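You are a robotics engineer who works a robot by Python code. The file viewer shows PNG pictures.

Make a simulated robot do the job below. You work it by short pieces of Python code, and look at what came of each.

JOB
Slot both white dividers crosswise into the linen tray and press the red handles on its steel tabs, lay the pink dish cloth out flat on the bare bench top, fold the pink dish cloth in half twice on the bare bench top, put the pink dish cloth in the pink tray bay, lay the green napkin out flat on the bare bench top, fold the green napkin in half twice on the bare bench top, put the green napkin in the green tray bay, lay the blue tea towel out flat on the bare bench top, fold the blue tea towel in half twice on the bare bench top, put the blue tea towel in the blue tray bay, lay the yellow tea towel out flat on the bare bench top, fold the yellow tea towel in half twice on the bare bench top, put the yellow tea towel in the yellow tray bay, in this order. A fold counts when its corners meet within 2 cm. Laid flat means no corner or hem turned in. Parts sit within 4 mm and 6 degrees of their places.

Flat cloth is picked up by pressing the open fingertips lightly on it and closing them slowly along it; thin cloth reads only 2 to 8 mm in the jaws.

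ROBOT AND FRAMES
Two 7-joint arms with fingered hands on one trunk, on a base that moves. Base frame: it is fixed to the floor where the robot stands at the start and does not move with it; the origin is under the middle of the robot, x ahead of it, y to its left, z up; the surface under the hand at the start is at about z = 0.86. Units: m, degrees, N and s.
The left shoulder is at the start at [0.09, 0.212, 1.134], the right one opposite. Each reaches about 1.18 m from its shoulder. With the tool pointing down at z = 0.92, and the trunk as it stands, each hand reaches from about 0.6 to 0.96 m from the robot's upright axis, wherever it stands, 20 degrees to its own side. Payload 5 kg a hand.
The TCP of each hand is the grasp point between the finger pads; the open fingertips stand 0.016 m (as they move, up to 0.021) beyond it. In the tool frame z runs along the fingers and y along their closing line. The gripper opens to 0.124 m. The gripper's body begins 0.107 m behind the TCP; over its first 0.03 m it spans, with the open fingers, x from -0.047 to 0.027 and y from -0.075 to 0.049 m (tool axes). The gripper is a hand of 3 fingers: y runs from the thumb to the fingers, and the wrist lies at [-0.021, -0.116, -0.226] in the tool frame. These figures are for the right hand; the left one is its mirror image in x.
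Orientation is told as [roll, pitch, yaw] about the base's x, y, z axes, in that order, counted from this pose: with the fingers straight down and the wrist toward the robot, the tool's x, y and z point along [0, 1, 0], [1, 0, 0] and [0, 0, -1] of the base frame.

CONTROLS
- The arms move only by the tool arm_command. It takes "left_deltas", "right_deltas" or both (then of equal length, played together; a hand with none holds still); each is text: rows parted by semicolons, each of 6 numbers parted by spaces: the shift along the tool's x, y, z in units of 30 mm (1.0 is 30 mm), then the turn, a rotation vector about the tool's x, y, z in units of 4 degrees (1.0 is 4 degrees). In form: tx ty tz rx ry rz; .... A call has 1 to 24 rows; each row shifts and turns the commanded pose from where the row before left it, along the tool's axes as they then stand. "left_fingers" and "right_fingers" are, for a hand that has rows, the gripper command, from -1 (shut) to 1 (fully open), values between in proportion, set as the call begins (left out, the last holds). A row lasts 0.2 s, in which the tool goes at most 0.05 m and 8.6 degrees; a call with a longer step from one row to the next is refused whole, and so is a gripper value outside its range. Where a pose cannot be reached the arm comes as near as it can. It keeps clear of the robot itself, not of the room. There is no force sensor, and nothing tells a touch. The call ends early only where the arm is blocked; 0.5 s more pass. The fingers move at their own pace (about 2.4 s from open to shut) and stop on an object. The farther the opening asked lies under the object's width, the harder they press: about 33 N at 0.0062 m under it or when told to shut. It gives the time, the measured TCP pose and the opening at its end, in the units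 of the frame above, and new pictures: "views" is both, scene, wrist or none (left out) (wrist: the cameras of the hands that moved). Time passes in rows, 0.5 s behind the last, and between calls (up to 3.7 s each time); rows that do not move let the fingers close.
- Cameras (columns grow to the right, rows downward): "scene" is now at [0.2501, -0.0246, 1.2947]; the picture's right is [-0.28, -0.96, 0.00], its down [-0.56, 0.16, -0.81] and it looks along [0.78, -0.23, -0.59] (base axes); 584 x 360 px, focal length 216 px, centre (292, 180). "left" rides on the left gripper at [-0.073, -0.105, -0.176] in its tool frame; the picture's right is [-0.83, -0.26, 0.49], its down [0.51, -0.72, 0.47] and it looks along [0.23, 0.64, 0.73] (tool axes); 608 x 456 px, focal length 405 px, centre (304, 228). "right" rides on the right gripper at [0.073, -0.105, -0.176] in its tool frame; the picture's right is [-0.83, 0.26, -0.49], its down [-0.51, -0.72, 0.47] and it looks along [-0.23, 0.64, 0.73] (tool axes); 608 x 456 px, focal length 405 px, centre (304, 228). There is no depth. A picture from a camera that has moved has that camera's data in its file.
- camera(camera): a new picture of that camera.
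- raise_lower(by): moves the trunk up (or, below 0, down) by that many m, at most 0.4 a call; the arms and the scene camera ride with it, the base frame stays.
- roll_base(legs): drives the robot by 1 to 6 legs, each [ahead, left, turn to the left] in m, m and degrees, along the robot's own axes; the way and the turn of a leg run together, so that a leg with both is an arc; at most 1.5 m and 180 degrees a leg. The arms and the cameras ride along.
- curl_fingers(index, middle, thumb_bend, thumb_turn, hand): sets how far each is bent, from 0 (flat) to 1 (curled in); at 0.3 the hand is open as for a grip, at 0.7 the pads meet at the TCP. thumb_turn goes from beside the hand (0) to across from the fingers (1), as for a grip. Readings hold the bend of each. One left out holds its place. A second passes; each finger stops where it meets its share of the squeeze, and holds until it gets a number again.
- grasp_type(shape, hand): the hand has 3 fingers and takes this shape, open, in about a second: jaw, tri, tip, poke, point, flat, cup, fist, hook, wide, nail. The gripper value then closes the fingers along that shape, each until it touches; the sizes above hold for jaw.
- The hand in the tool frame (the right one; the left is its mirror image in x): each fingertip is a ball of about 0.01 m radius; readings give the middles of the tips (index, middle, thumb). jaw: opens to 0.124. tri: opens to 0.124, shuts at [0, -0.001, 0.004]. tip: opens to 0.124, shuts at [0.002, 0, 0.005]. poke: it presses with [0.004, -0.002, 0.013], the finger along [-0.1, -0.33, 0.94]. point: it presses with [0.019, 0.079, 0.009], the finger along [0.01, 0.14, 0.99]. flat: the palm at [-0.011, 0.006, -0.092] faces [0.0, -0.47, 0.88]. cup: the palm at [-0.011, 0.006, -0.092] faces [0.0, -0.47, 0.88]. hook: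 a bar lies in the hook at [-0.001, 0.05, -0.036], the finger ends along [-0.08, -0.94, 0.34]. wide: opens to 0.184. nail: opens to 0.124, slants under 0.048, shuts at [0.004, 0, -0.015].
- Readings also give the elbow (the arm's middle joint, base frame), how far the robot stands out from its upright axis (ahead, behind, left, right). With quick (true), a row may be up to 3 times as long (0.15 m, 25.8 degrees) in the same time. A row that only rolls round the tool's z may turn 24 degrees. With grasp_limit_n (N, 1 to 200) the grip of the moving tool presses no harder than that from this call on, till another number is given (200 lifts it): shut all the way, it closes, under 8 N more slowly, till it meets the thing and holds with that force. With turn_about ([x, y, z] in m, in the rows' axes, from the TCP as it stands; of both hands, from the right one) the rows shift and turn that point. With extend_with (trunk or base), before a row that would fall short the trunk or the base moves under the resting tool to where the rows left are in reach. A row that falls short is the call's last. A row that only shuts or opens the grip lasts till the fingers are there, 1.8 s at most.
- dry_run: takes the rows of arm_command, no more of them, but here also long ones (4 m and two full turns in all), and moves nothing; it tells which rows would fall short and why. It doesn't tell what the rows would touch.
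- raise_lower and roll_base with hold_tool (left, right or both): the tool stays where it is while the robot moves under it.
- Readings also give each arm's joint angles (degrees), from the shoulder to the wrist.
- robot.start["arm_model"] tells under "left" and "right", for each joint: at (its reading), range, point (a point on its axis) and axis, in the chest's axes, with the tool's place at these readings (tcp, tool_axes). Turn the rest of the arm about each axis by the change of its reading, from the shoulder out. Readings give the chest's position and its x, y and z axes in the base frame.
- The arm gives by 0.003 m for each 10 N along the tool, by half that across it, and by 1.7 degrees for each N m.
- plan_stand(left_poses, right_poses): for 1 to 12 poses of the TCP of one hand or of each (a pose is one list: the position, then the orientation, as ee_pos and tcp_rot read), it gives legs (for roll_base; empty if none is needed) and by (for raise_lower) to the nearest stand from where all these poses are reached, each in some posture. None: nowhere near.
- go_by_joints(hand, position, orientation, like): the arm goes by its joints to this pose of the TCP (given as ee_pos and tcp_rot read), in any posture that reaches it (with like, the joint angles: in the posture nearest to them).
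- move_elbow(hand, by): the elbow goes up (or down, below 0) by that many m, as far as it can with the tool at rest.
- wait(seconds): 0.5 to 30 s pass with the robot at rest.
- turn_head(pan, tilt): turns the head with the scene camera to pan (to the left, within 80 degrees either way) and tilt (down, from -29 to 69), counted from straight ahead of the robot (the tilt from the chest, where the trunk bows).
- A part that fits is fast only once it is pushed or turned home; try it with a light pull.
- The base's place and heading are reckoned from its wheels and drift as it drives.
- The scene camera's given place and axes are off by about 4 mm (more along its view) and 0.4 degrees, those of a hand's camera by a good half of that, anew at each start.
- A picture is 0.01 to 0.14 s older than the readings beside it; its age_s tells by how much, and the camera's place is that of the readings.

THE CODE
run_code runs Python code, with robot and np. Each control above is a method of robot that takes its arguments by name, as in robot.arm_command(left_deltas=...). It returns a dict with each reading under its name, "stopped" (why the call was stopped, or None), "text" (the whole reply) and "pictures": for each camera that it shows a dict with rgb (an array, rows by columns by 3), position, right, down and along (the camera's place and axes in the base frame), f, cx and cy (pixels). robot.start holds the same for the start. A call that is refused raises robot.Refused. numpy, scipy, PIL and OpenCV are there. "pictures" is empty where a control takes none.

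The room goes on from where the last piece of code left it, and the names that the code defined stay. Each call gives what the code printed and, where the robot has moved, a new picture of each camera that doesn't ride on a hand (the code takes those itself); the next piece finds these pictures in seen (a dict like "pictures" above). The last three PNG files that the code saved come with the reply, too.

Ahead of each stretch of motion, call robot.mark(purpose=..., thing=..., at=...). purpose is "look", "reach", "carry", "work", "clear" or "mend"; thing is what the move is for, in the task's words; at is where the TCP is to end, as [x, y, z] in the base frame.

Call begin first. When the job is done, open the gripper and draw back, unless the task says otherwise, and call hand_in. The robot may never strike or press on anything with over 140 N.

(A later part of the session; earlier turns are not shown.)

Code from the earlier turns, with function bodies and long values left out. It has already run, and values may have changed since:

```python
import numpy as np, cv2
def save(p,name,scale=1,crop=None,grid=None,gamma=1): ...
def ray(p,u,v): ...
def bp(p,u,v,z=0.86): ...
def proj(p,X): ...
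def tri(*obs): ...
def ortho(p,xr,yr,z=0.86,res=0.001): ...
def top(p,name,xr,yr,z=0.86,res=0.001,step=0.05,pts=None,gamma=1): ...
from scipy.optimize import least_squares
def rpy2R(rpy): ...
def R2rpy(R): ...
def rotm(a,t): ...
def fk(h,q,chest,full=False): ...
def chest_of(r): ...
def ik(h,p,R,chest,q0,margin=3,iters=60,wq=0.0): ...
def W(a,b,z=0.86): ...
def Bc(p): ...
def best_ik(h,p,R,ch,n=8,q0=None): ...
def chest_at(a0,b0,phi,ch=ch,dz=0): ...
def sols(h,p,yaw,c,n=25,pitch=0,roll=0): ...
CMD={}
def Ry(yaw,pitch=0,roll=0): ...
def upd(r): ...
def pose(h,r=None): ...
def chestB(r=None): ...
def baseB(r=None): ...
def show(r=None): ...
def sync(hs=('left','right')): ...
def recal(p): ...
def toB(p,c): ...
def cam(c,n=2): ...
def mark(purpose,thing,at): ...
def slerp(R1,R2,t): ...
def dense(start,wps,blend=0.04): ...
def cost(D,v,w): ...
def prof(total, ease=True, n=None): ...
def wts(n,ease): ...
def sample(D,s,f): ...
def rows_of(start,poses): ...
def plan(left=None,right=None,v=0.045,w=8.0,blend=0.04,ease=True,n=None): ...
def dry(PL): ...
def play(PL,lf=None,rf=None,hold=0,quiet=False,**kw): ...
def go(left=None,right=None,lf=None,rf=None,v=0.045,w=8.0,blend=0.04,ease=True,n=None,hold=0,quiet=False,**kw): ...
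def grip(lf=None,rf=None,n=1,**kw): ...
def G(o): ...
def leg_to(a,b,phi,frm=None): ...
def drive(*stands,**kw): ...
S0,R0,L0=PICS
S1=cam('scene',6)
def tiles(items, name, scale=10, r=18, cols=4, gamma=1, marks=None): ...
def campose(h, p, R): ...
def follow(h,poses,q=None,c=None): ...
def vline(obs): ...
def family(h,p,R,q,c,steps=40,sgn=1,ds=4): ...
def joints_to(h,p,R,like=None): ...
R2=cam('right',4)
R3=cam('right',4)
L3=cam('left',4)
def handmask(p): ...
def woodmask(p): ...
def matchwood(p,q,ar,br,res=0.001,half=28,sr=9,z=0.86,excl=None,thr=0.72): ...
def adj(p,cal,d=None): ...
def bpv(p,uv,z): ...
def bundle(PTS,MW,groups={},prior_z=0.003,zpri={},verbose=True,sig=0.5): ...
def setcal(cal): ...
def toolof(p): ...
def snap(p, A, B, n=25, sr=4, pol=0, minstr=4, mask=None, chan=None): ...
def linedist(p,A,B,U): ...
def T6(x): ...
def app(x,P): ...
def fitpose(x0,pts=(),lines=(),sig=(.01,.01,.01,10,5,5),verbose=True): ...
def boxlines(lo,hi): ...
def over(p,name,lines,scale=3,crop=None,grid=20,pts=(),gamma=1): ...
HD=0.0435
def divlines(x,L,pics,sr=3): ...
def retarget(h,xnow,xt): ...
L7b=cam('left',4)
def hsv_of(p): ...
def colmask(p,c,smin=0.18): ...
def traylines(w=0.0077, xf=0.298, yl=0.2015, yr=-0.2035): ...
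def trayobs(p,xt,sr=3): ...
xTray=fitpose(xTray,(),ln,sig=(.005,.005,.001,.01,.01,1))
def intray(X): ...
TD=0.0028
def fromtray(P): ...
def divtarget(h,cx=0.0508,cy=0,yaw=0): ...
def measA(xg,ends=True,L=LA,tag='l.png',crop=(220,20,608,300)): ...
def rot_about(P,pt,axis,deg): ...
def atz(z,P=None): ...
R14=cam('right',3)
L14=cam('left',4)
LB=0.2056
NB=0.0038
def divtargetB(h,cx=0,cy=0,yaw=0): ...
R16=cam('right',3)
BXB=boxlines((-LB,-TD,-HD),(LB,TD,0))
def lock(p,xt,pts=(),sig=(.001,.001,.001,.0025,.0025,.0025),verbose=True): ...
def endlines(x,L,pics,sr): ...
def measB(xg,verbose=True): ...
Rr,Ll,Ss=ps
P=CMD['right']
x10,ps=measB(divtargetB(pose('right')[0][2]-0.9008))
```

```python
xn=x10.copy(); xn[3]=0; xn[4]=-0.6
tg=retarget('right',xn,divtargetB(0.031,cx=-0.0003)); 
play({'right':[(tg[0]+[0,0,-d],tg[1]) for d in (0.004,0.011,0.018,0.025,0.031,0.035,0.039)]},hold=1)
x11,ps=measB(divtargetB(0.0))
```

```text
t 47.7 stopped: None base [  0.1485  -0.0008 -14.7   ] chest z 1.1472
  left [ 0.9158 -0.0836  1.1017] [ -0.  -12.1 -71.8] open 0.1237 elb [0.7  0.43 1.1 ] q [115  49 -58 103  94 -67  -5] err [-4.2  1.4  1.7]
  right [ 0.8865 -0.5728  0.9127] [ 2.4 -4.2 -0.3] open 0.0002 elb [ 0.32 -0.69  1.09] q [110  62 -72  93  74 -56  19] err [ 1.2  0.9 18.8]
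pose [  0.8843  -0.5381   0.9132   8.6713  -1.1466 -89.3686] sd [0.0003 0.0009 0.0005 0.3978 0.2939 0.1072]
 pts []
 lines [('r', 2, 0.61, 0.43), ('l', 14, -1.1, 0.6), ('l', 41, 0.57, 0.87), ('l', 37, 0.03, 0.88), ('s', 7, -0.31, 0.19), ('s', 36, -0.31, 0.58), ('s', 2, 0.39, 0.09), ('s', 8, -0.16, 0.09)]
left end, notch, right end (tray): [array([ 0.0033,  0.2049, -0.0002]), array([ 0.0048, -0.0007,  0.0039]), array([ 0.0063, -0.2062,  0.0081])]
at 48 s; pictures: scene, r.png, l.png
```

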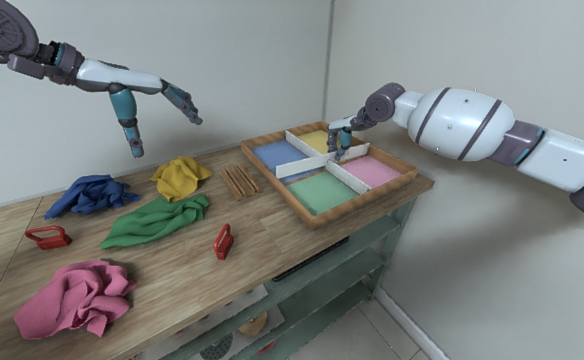

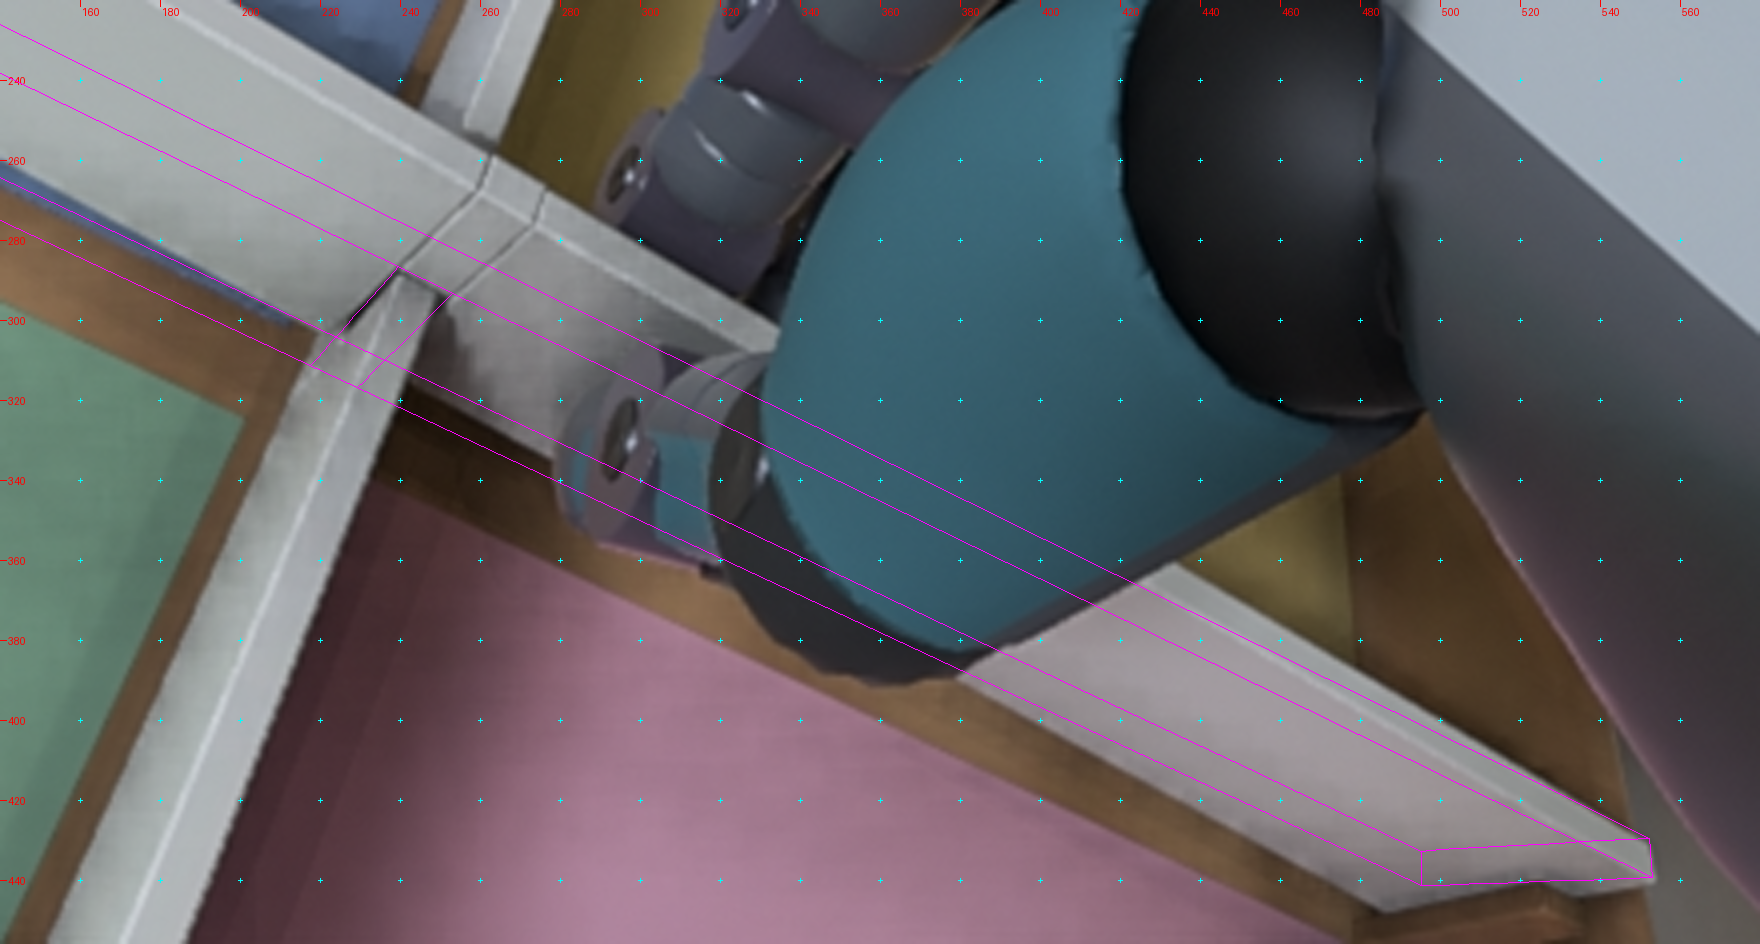

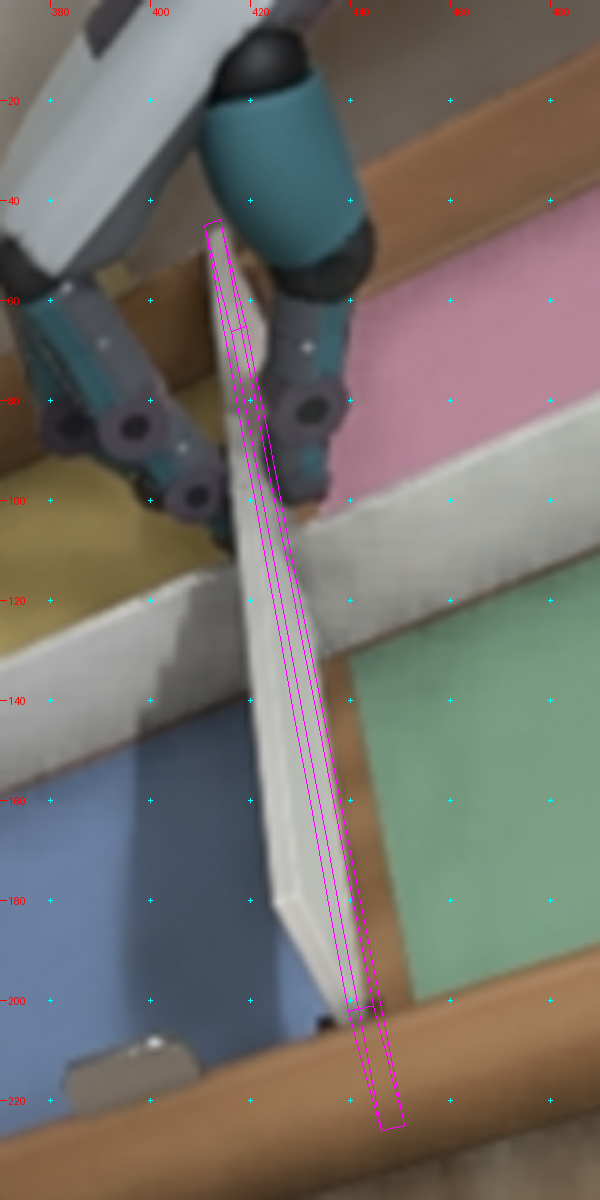

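```python
Rr,Ll,Ss=ps
ptsB=[(Rr,(-NB,TD,0),263.3,258.3),(Rr,(NB,TD,0),276.5,267),(Rr,(-NB,-TD,0),260.2,267),(Rr,(NB,-TD,0),273.6,275.7),(Rr,(LB,-TD,0),553.8,440.3),(Rr,(LB,TD,0),552,430),
(Ll,(-LB,TD,0),424.7,180.8),(Ll,(LB,0,0),412.7,46)]
xg=divtargetB(0.02); xg[4]=5
x11=fitpose(xg,ptsB,sig=(.003,.003,.004,3,5,1))
ln=divlines(x11,LB,ps,sr=2)+endlines(x11,LB,[Ss],2); x11=fitpose(x11,ptsB,ln,sig=(.003,.003,.004,3,5,1))
print([np.round(intray(app(x11,(s*LB,0,-HD))),4) for s in(-1,0,1)],intray(app(x11,(0,0,-0.022))),intray(app(x11,(0,0,0))))
print([np.round(intray(bp(Rr,*uv,xTray[2]+HD)),4) for uv in [(255.8,251.5),(265.3,255.7)]])
tiles([(Ll,436,195),(Rr,255,275),(Ll,425,112),(Ss,278,172),(Ss,366,150),(Ss,328,158)],'t.png',scale=10,r=28,cols=3,gamma=0.9,marks=[app(x11,l) for l in BXB])
```

```text
pose [  0.8867  -0.5404   0.9308  -0.4853   4.1513 -89.8875] sd [0.0003 0.0002 0.0004 2.2187 0.0937 0.0806]
 pts [[0.1, 0.4], [0.1, -0.4], [-0.2, 0.5], [-0.1, -0.3], [0.0, -0.4], [-0.2, 0.3], [-0.2, -0.1], [-0.3, -1.2]]
 lines []
pose [  0.8859  -0.54     0.9313  -0.3775   4.2306 -89.7872] sd [0.0002 0.0002 0.0002 0.1343 0.067  0.0458]
 pts [[-0.8, 0.8], [-0.7, 0.0], [-1.1, 1.0], [-0.9, 0.2], [-0.1, 0.1], [-0.3, 0.8], [0.7, -0.7], [-0.1, -1.3]]
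 lines [('r', 20, -0.37, 0.12), ('r', 19, 0.5, 0.09), ('r', 20, 0.08, 0.14), ('l', 60, -0.19, 0.28), ('l', 24, 0.42, 0.5), ('l', 40, 0.04, 0.66), ('s', 56, -0.19, 0.36), ('s', 53, 0.06, 0.27), ('s', 8, 0.33, 0.09), ('s', 8, 0.59, 0.21)]
[array([-0.0004,  0.2064,  0.0368]), array([-0.0004,  0.0013,  0.0216]), array([-0.0004, -0.2037,  0.0065])] [-0.0003 -0.0002  0.0431] [-0.0002 -0.0019  0.065 ]
[array([0.0224, 0.0027, 0.0435]), array([ 0.0229, -0.0031,  0.0435])]
at 48 s; pictures: t.png
```

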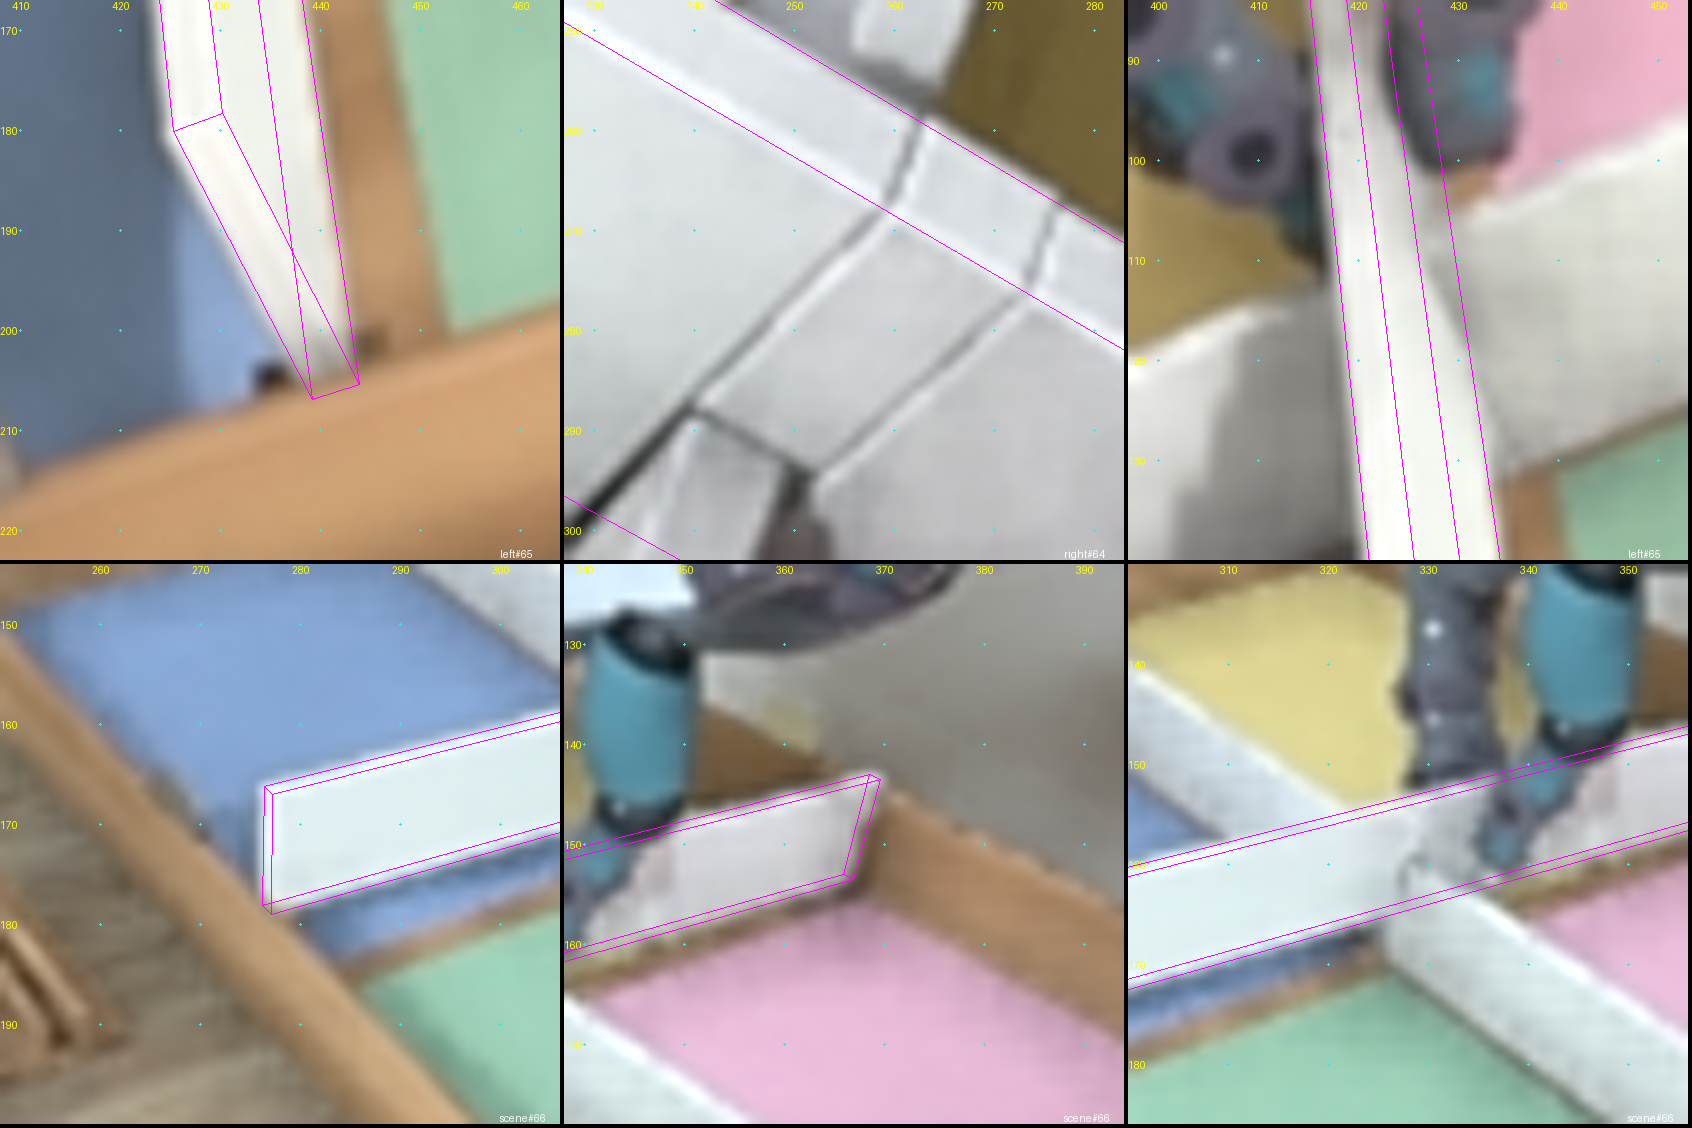

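```python
mark('mend','short white divider',(0.887,-0.573,0.9))
P=CMD['right']; piv=app(x11,(0,0,-0.022))
rows=[(np.r_[P[0][:2],z],P[1]) for z in (0.900,0.907,0.9112)]
B0=rows[-1]
rows+=[rot_about(B0,piv-[0,0,0.0015],(1,0,0),-d) for d in (0.7,1.6,2.5,3.4,4.2)]
B1=rows[-1]
rows+=[(B1[0]+[dx,0,dz],B1[1]) for dx,dz in ((0.0005,0.0005),(0.001,0.0005),(0.0015,0),(0.0018,-0.001),(0.0018,-0.003))]
play({'right':rows},hold=1)
x12,ps=measB(divtargetB(0.0216+pose('right')[0][2]-0.9153))
```

```text
t 50.6 stopped: None base [  0.1485  -0.0008 -14.7   ] chest z 1.1465
  left [ 0.9182 -0.0848  1.1003] [ -0.1 -12.  -71.8] open 0.1237 elb [0.7  0.43 1.1 ] q [115  49 -58 103  94 -67  -5] err [-1.8  0.2  0.3]
  right [ 0.8881 -0.5747  0.9112] [-1.9 -3.3  0. ] open 0.0002 elb [ 0.33 -0.68  1.09] q [110  61 -73  94  69 -58  20] err [ 1.  -1.4  0.4]
pose [  0.8871  -0.5376   0.9275  -1.6499  -0.0856 -89.7772] sd [0.0002 0.0004 0.0003 0.1348 0.1451 0.072 ]
 pts []
 lines [('r', 20, -0.43, 0.15), ('r', 19, 0.42, 0.08), ('r', 19, 0.03, 0.07), ('l', 60, -0.44, 0.17), ('l', 23, 0.44, 0.63), ('l', 36, 0.01, 0.39), ('s', 58, -0.14, 0.35), ('s', 50, 0.15, 0.19), ('s', 6, -0.02, 0.04), ('s', 8, 0.02, 0.35)]
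left end, notch, right end (tray): [array([-0.0002,  0.2061,  0.0175]), array([-0.0002,  0.0005,  0.0178]), array([-0.0001, -0.2051,  0.0181])]
at 51 s; pictures: scene, r.png, l.png
```

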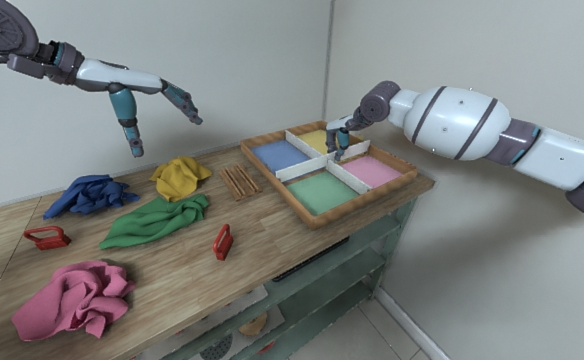

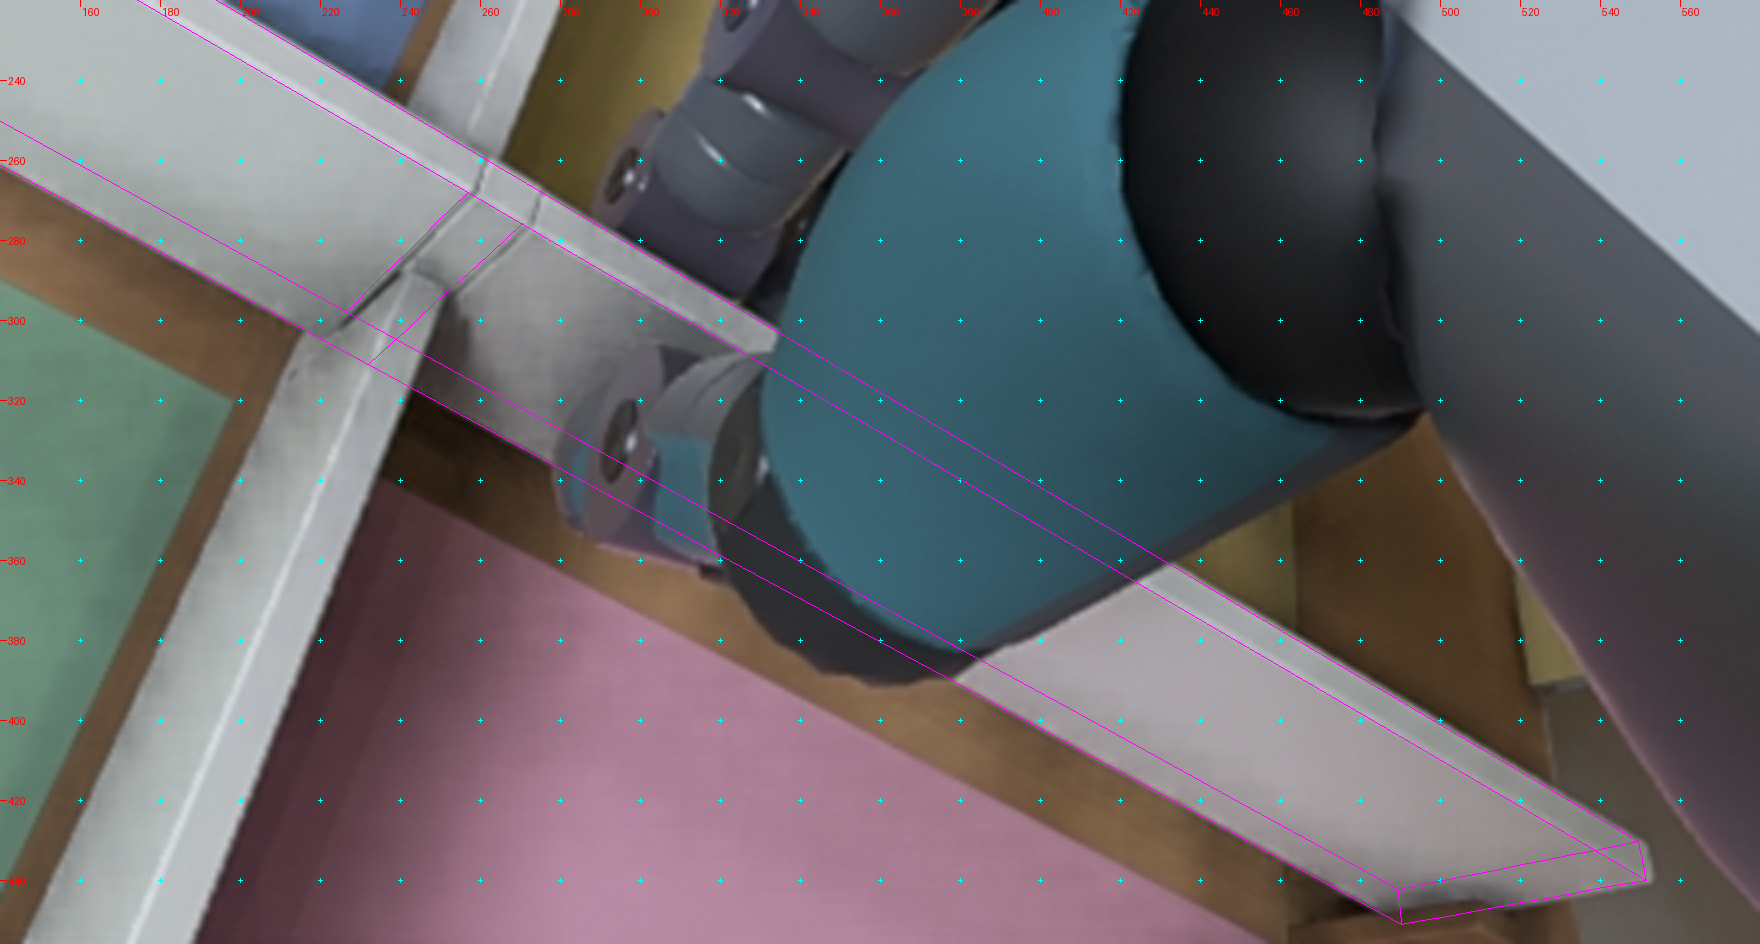

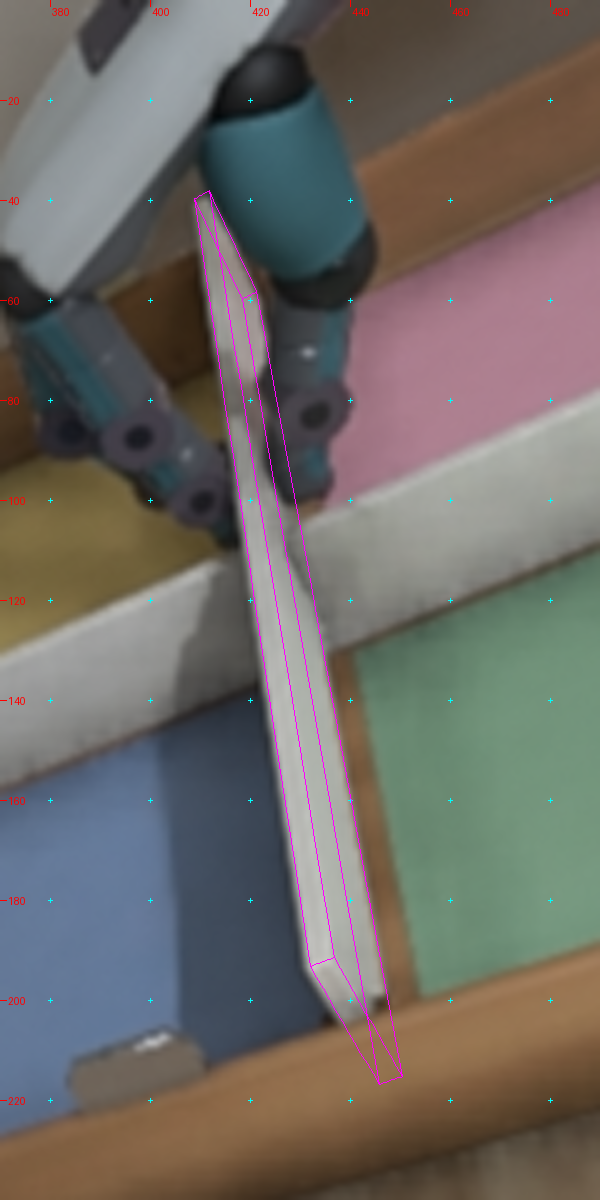

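```python
mark('work','short white divider',(0.887,-0.573,0.893))
P=CMD['right']
play({'right':[(P[0]+[-0.0005,0,-d],P[1]) for d in (0.004,0.010,0.016,0.020,0.024)]},hold=1)
x13,ps=measB(divtargetB(0.0))
```

```text
t 52.2 stopped: None base [  0.1483  -0.0007 -14.7   ] chest z 1.1445
  left [ 0.9177 -0.0855  1.1014] [ -0.  -12.1 -71.8] open 0.1237 elb [0.7  0.42 1.1 ] q [116  49 -58 103  94 -67  -5] err [-2.3 -0.5  1.4]
  right [ 0.8872 -0.5717  0.8933] [-2.1 -3.7 -0. ] open 0.0002 elb [ 0.33 -0.68  1.08] q [111  61 -75  94  69 -56  21] err [0.6 1.7 6.5]
pose [  0.8867  -0.5358   0.9102  -0.9357   0.0746 -89.7289] sd [0.0002 0.0008 0.0003 0.1272 0.1501 0.0784]
 pts []
 lines [('r', 19, -0.36, 0.11), ('r', 19, 0.38, 0.14), ('r', 19, 0.05, 0.07), ('l', 60, -0.41, 0.25), ('l', 47, 0.29, 0.37), ('l', 38, 0.05, 0.61), ('s', 54, 0.0, 0.24), ('s', 48, -0.05, 0.23), ('s', 3, -0.58, 0.28), ('s', 8, 0.35, 0.19)]
left end, notch, right end (tray): [array([-0.0003,  0.208 ,  0.0007]), array([-0.    ,  0.0024,  0.0005]), array([ 0.0002, -0.2032,  0.0002])]
at 52 s; pictures: scene, r.png, l.png
```

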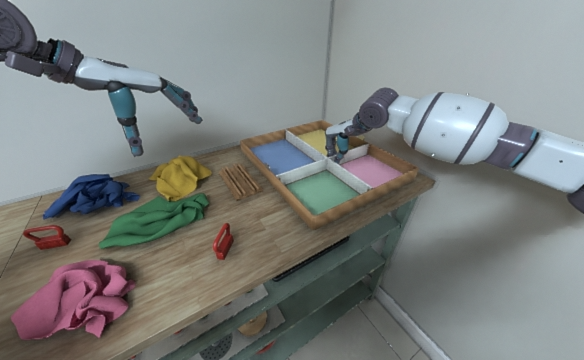

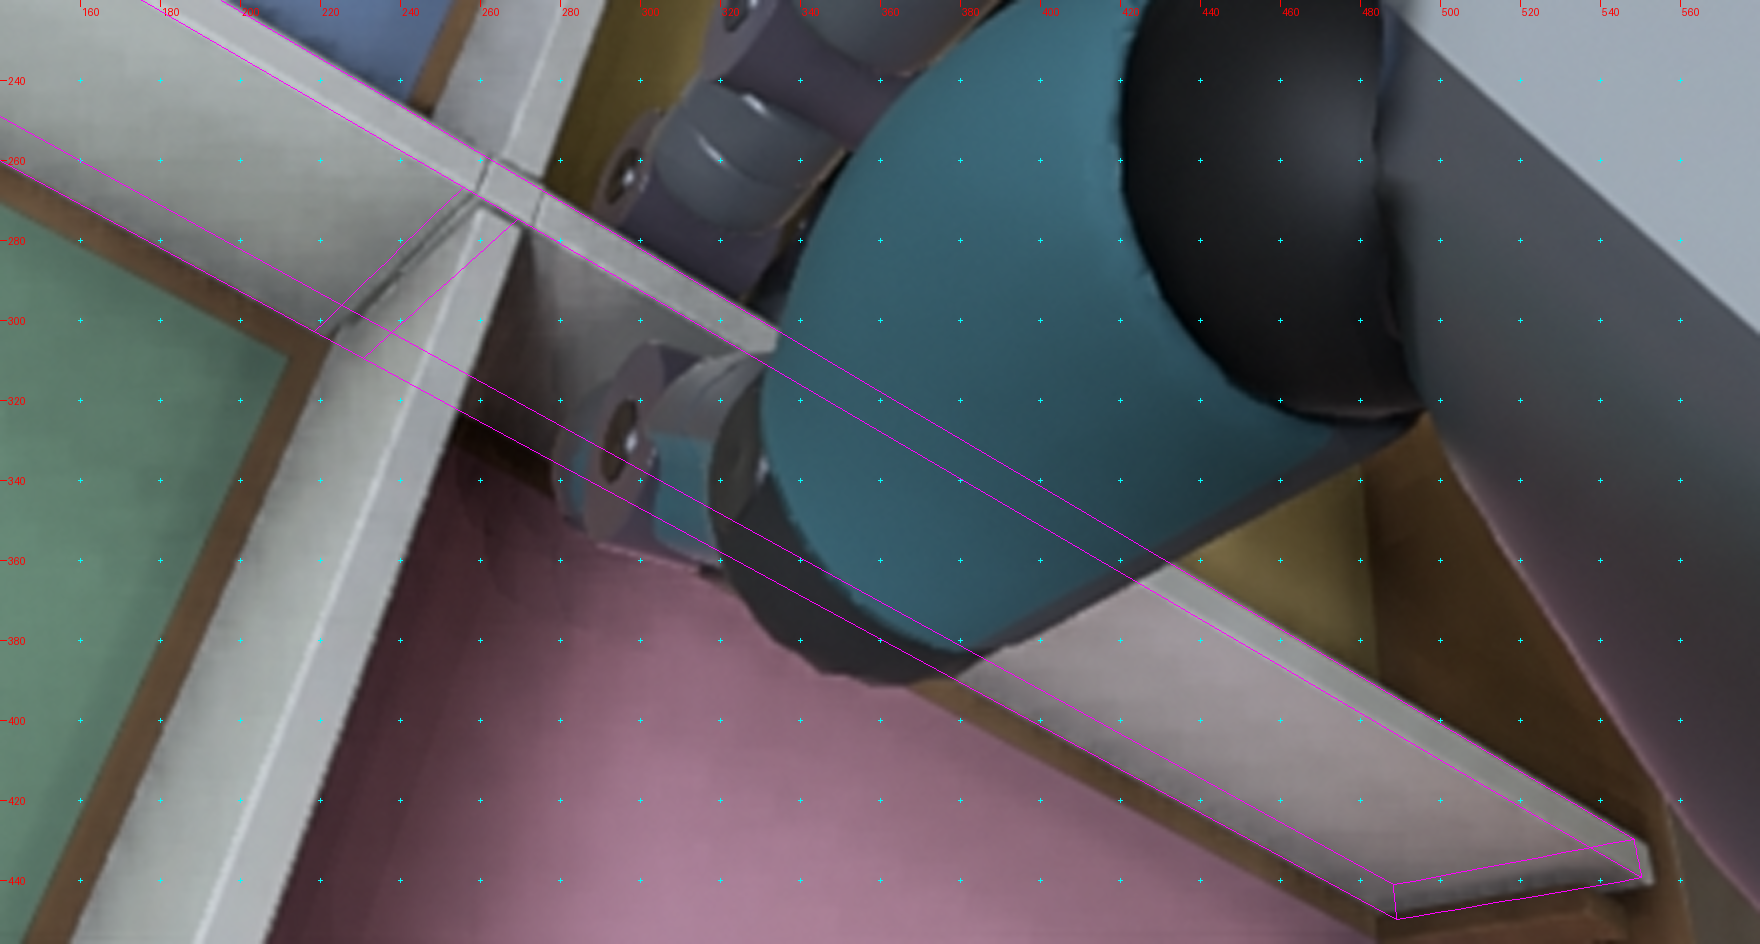

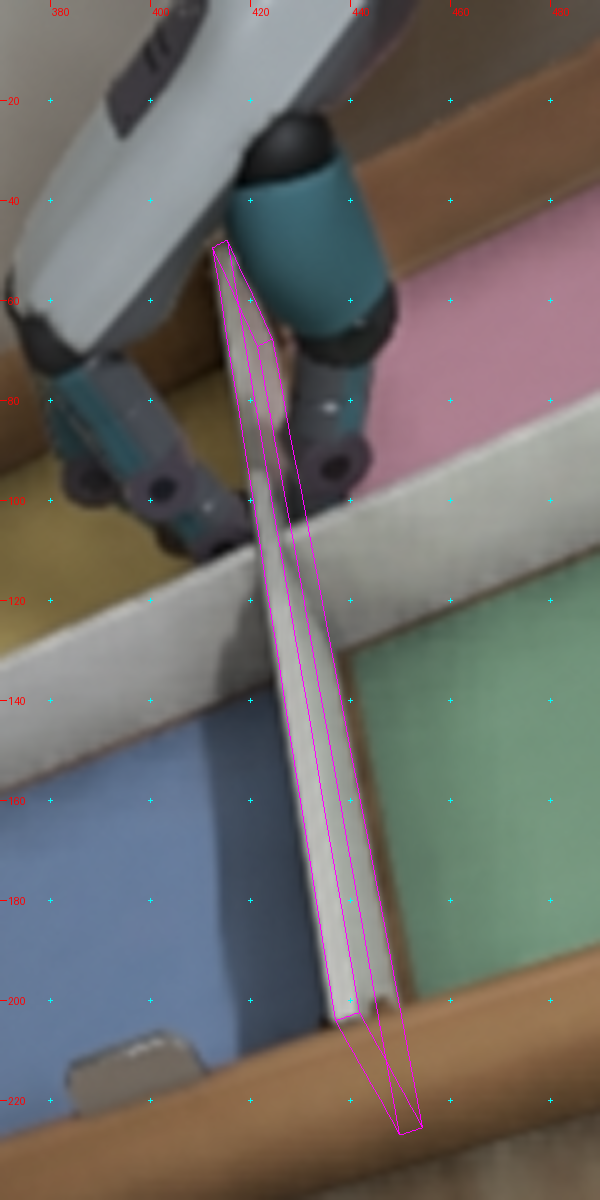

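```python
L17,R17=ps[1],ps[0]
lock(R14,xTray); 
tiles([(R14,70,383),(L14,397,214),(R2,286,319),(L3,509,110),(L7b,456,27),(R16,492,378),(L7b,280,252),(R0,330,273)],'t.png',scale=5,r=44,cols=4,gamma=0.8)
tiles([(R0,65,267),(R2,55,195),(L3,567,347),(S1,222,242),(L0,486,198),(R3,358,50),(R2,165,18),(S0,238,154)],'t2.png',scale=4,r=55,cols=4,gamma=0.6)
```

```text
lock right 37 [0. 0. 0.] [0. 0. 0.] 0.0 [] []
at 52 s; pictures: t.png, t2.png
```

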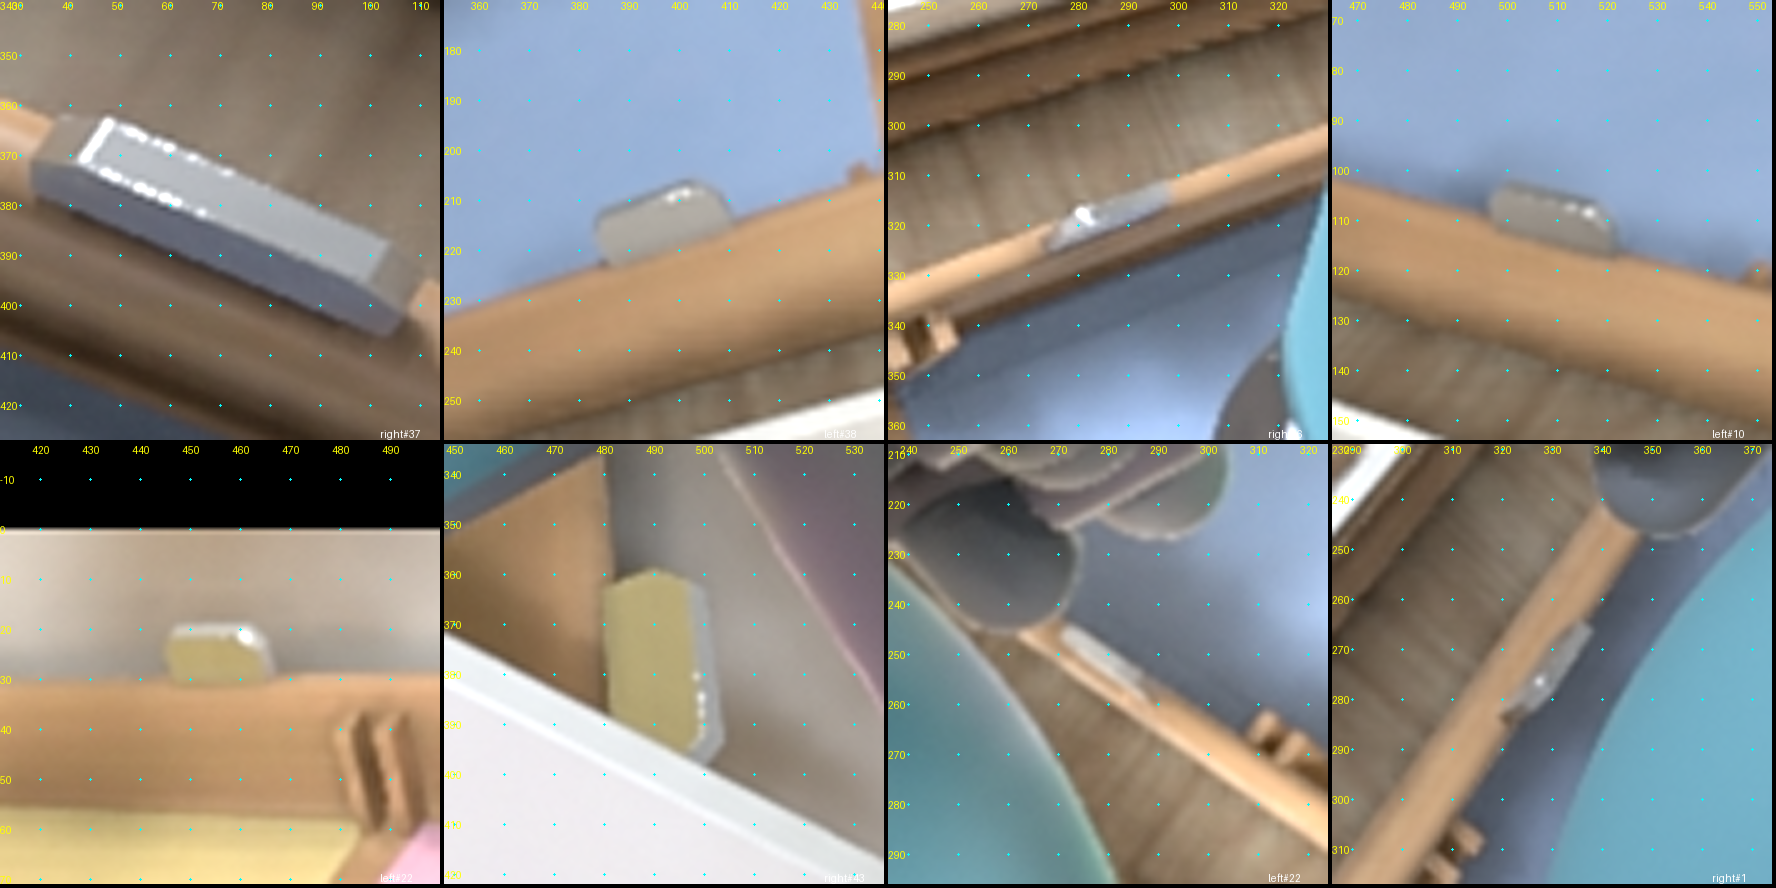

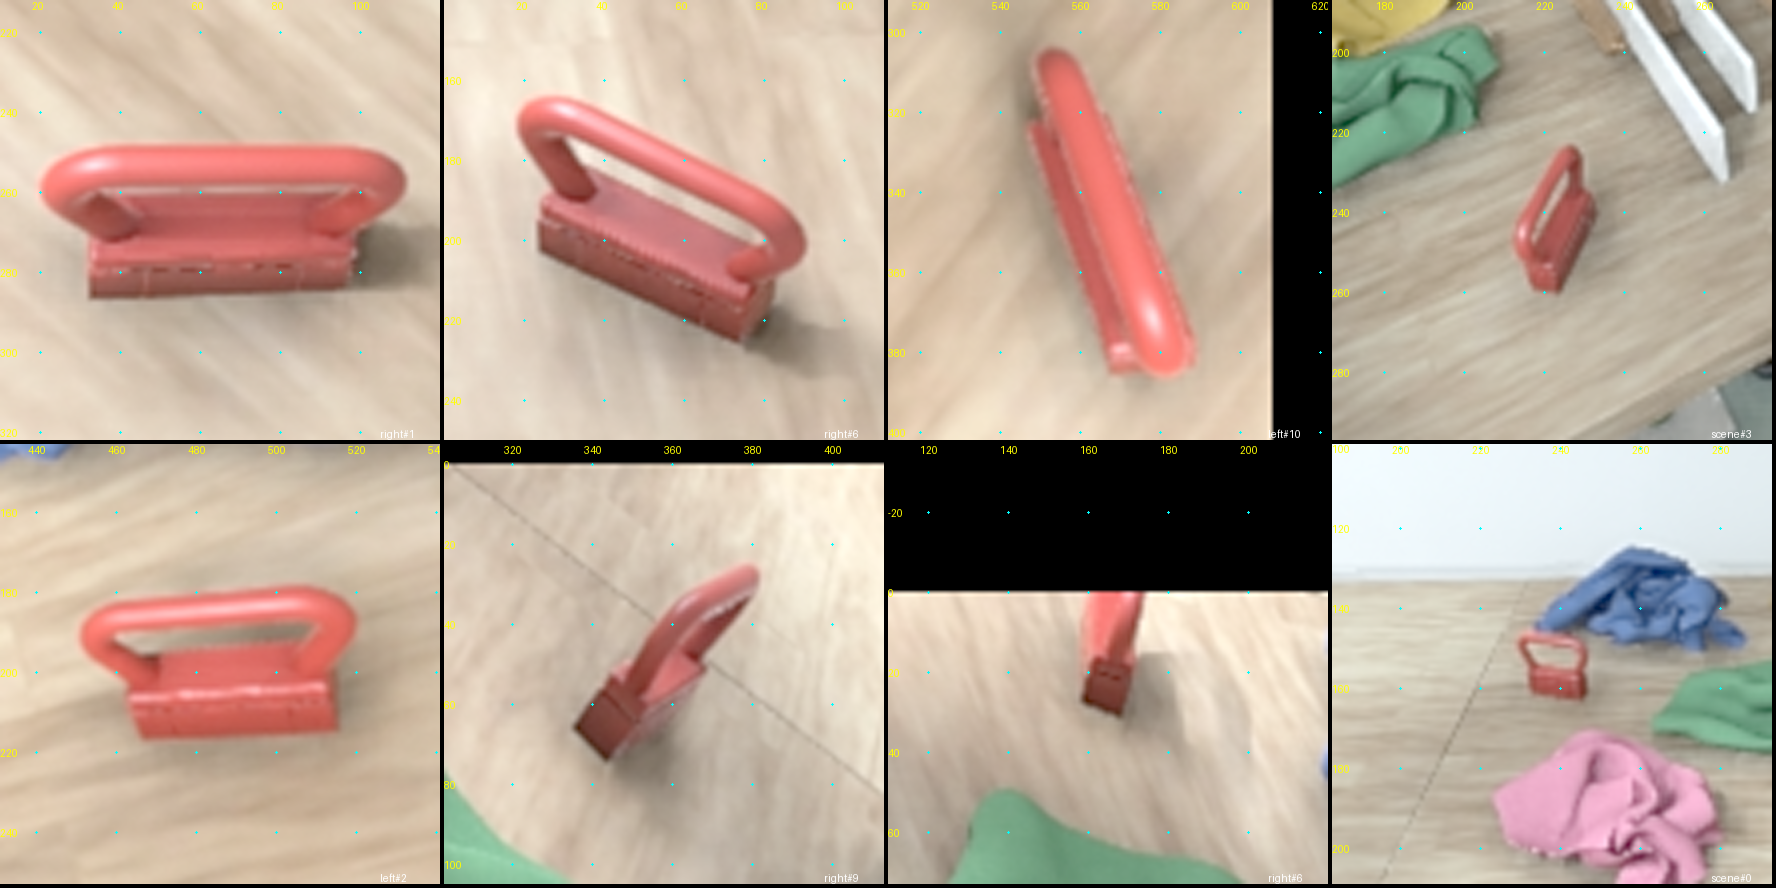

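```python
src8='''
def seg_d(P,A,B):
    AB=B-A; t=np.clip((P-A)@AB/(AB@AB),0,1); return np.linalg.norm(P-A-t[...,None]*AB,axis=-1)
def handle_sdf(P,g):
    L,Wd,H,r,xb,xt,zt,rc=g
    q=np.abs(P-[0,0,H/2])-[L/2,Wd/2,H/2]; d=np.linalg.norm(np.maximum(q,0),axis=-1)+np.minimum(q.max(-1),0)
    Q=np.stack([np.abs(P[...,0]),P[...,1],P[...,2]],-1)
    A=np.array([xb,0,H]);Cn=np.array([xt,0,zt]);E=np.array([0,0,zt])
    a=Cn+(A-Cn)/np.linalg.norm(A-Cn)*rc; b=Cn-[rc,0,0]
    ch=[A]+[(1-t)**2*a+2*t*(1-t)*Cn+t*t*b for t in (0,.25,.5,.75,1)]+[E]
    for u,v in zip(ch[:-1],ch[1:]): d=np.minimum(d,seg_d(Q,u,v)-r)
    return d
def redness(p):
    a=np.asarray(p['rgb'],np.float32); return (a[...,0]-a[...,1])/(a[...,0]+a[...,1]+10)
def redsil(p,c,rad,thr=0.27,skip=None):
    from skimage.measure import find_contours
    return None
def redsil(p,c,rad,thr=0.27,up=4,step=6):
    H,Wd=p['rgb'].shape[:2]; u0,v0=max(0,int(c[0]-rad)),max(0,int(c[1]-rad)); u1,v1=min(Wd,int(c[0]+rad)),min(H,int(c[1]+rad))
    m=cv2.resize(redness(p)[v0:v1,u0:u1],None,fx=up,fy=up,interpolation=cv2.INTER_CUBIC)>thr
    cs,_=cv2.findContours(m.astype(np.uint8),cv2.RETR_LIST,cv2.CHAIN_APPROX_NONE)
    U=np.concatenate([k[::step,0] for k in cs if len(k)>10*up]).astype(float); U=(U+0.5)/up+[u0,v0]
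    return U[(U[:,0]>u0+1)&(U[:,0]<u1-1)&(U[:,1]>v0+1)&(U[:,1]<v1-1)]
def silres(p,U,x,g):
    R,t=T6(x); d=p['along']+np.outer((U[:,0]-p['cx'])/p['f'],p['right'])+np.outer((U[:,1]-p['cy'])/p['f'],p['down']); d/=np.linalg.norm(d,axis=1)[:,None]
    o=R.T@(p['position']-t); d=d@R; s0=(np.array([0,0,0.03])-o)@d.T
    S=s0[:,None]+np.linspace(-0.05,0.05,41); D=handle_sdf(o+S[...,None]*d[:,None],g); sb=S[np.arange(len(S)),D.argmin(1)]
    S=sb[:,None]+np.linspace(-0.0025,0.0025,21); D=handle_sdf(o+S[...,None]*d[:,None],g).min(1)
    return D/s0*p['f']
def fithandle(x0,g0,obs,sig,gsig=1e-6,verbose=True):
    x0=np.array(x0,float);g0=np.array(g0,float); free=gsig>1e-5
    def f(y):
        g=y[6:14] if free else g0; bias=y[-len(obs):]
        r=[(y[:6]-x0)/sig,bias/0.3]+([(g-g0)/gsig] if free else [])
        for (p,U),b in zip(obs,bias): r.append((silres(p,U,y[:6],g)-b)/0.5)
        return np.concatenate(r)
    y0=np.r_[x0,g0 if free else [],np.zeros(len(obs))]
    xs=np.r_[[.001]*3,[1]*3,[.001]*(8 if free else 0),[.3]*len(obs)]
    s=least_squares(lambda z:f(y0+z*xs),np.zeros(len(y0)),loss='soft_l1',diff_step=None,jac=lambda z:(lambda f0:np.array([(f(y0+(z+0.05*e)*xs)-f0)/0.05 for e in np.eye(len(z))]).T)(f(y0+z*xs)),max_nfev=25)
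    y=y0+s.x*xs; g=y[6:14] if free else g0
    if verbose: print('handle',np.round(y[:6],4),'geom',np.round(g,4) if free else '', 'bias',np.round(y[-len(obs):],2),[(len(U),round(float(np.median(np.abs(silres(p,U,y[:6],g)))),2)) for p,U in obs])
    return y[:6],g
def handlelines(g):
    L,Wd,H,r,xb,xt,zt,rc=g
    return boxlines((-L/2,-Wd/2,0),(L/2,Wd/2,H))+[np.array([(-xb,0,H),(-xt,0,zt),(xt,0,zt),(xb,0,H)])]
'''
exec(src8)
a=bp(R2,23.5,203);b=bp(R2,74.3,225.7);print(a,b,np.linalg.norm(a-b),np.degrees(np.arctan2(*(b-a)[1::-1])))
a=bp(L0,466,216.8);b=bp(L0,515.5,214.3);print(a,b,np.linalg.norm(a-b),np.degrees(np.arctan2(*(b-a)[1::-1])))
print(bp(R3,335.5,66),bp(R3,344,74.3))
obs1=[(R2,redsil(R2,(55,195),55)),(L3,redsil(L3,(567,347),55)),(S1,redsil(S1,(222,242),24))]
g0=[0.066,0.018,0.025,0.005,0.026,0.04,0.06,0.012]
xH1,gH=fithandle([0.762,-0.117,0.86,0,0,-32],g0,obs1,(.01,.01,.0005,.01,.01,10),gsig=0.01)
over(R2,'r.png',[app(xH1,l) for l in handlelines(gH)],8,(0,150,110,240),pts=obs1[0][1])
over(L3,'l.png',[app(xH1,l) for l in handlelines(gH)],8,(520,295,608,395),pts=obs1[1][1])
print('tabL',tri((R14,45,367),(L14,402.5,206.5),(L3,516.5,107)),tri((R14,102,391),(L14,386.5,211.5),(L3,499.5,102.8)),sep='\n')
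print('tabR',tri((R16,498.5,362),(L7b,447.5,19.5)),tri((R16,501,392),(L7b,461.5,19.7)),sep='\n')
```

```text
[ 0.7153 -0.1036  0.86  ] [ 0.7575 -0.1396  0.86  ] 0.05539100778202269 -40.4827481337731
[0.9805 0.2596 0.86  ] [0.9636 0.2064 0.86  ] 0.05583441290243594 -107.63218841925448
[0.9609 0.2179 0.86  ] [0.9768 0.2133 0.86  ]
handle [  0.7415  -0.116    0.8599  -0.0002  -0.0001 -41.1737] geom [0.0557 0.0177 0.0263 0.0052 0.0229 0.0407 0.0589 0.0265] bias [-0.83 -0.63 -0.62] [(208, 0.83), (124, 0.66), (81, 0.6)]
tabL
(array([ 0.9243, -0.3278,  0.9271]), [array([ 1.2, -0.8]), array([-0.4,  0.4]), array([ 1. , -0.3])])
(array([ 0.9465, -0.328 ,  0.9269]), [array([-3.2, -1.5]), array([-2. ,  1.2]), array([ 1.3, -0.4])])
tabR
(array([ 0.953 , -0.7551,  0.923 ]), [array([0.3, 0.1]), array([-0. ,  0.2])])
(array([ 0.927 , -0.7519,  0.9246]), [array([0.2, 0.1]), array([-0. ,  0.1])])
at 52 s; pictures: r.png, l.png
```

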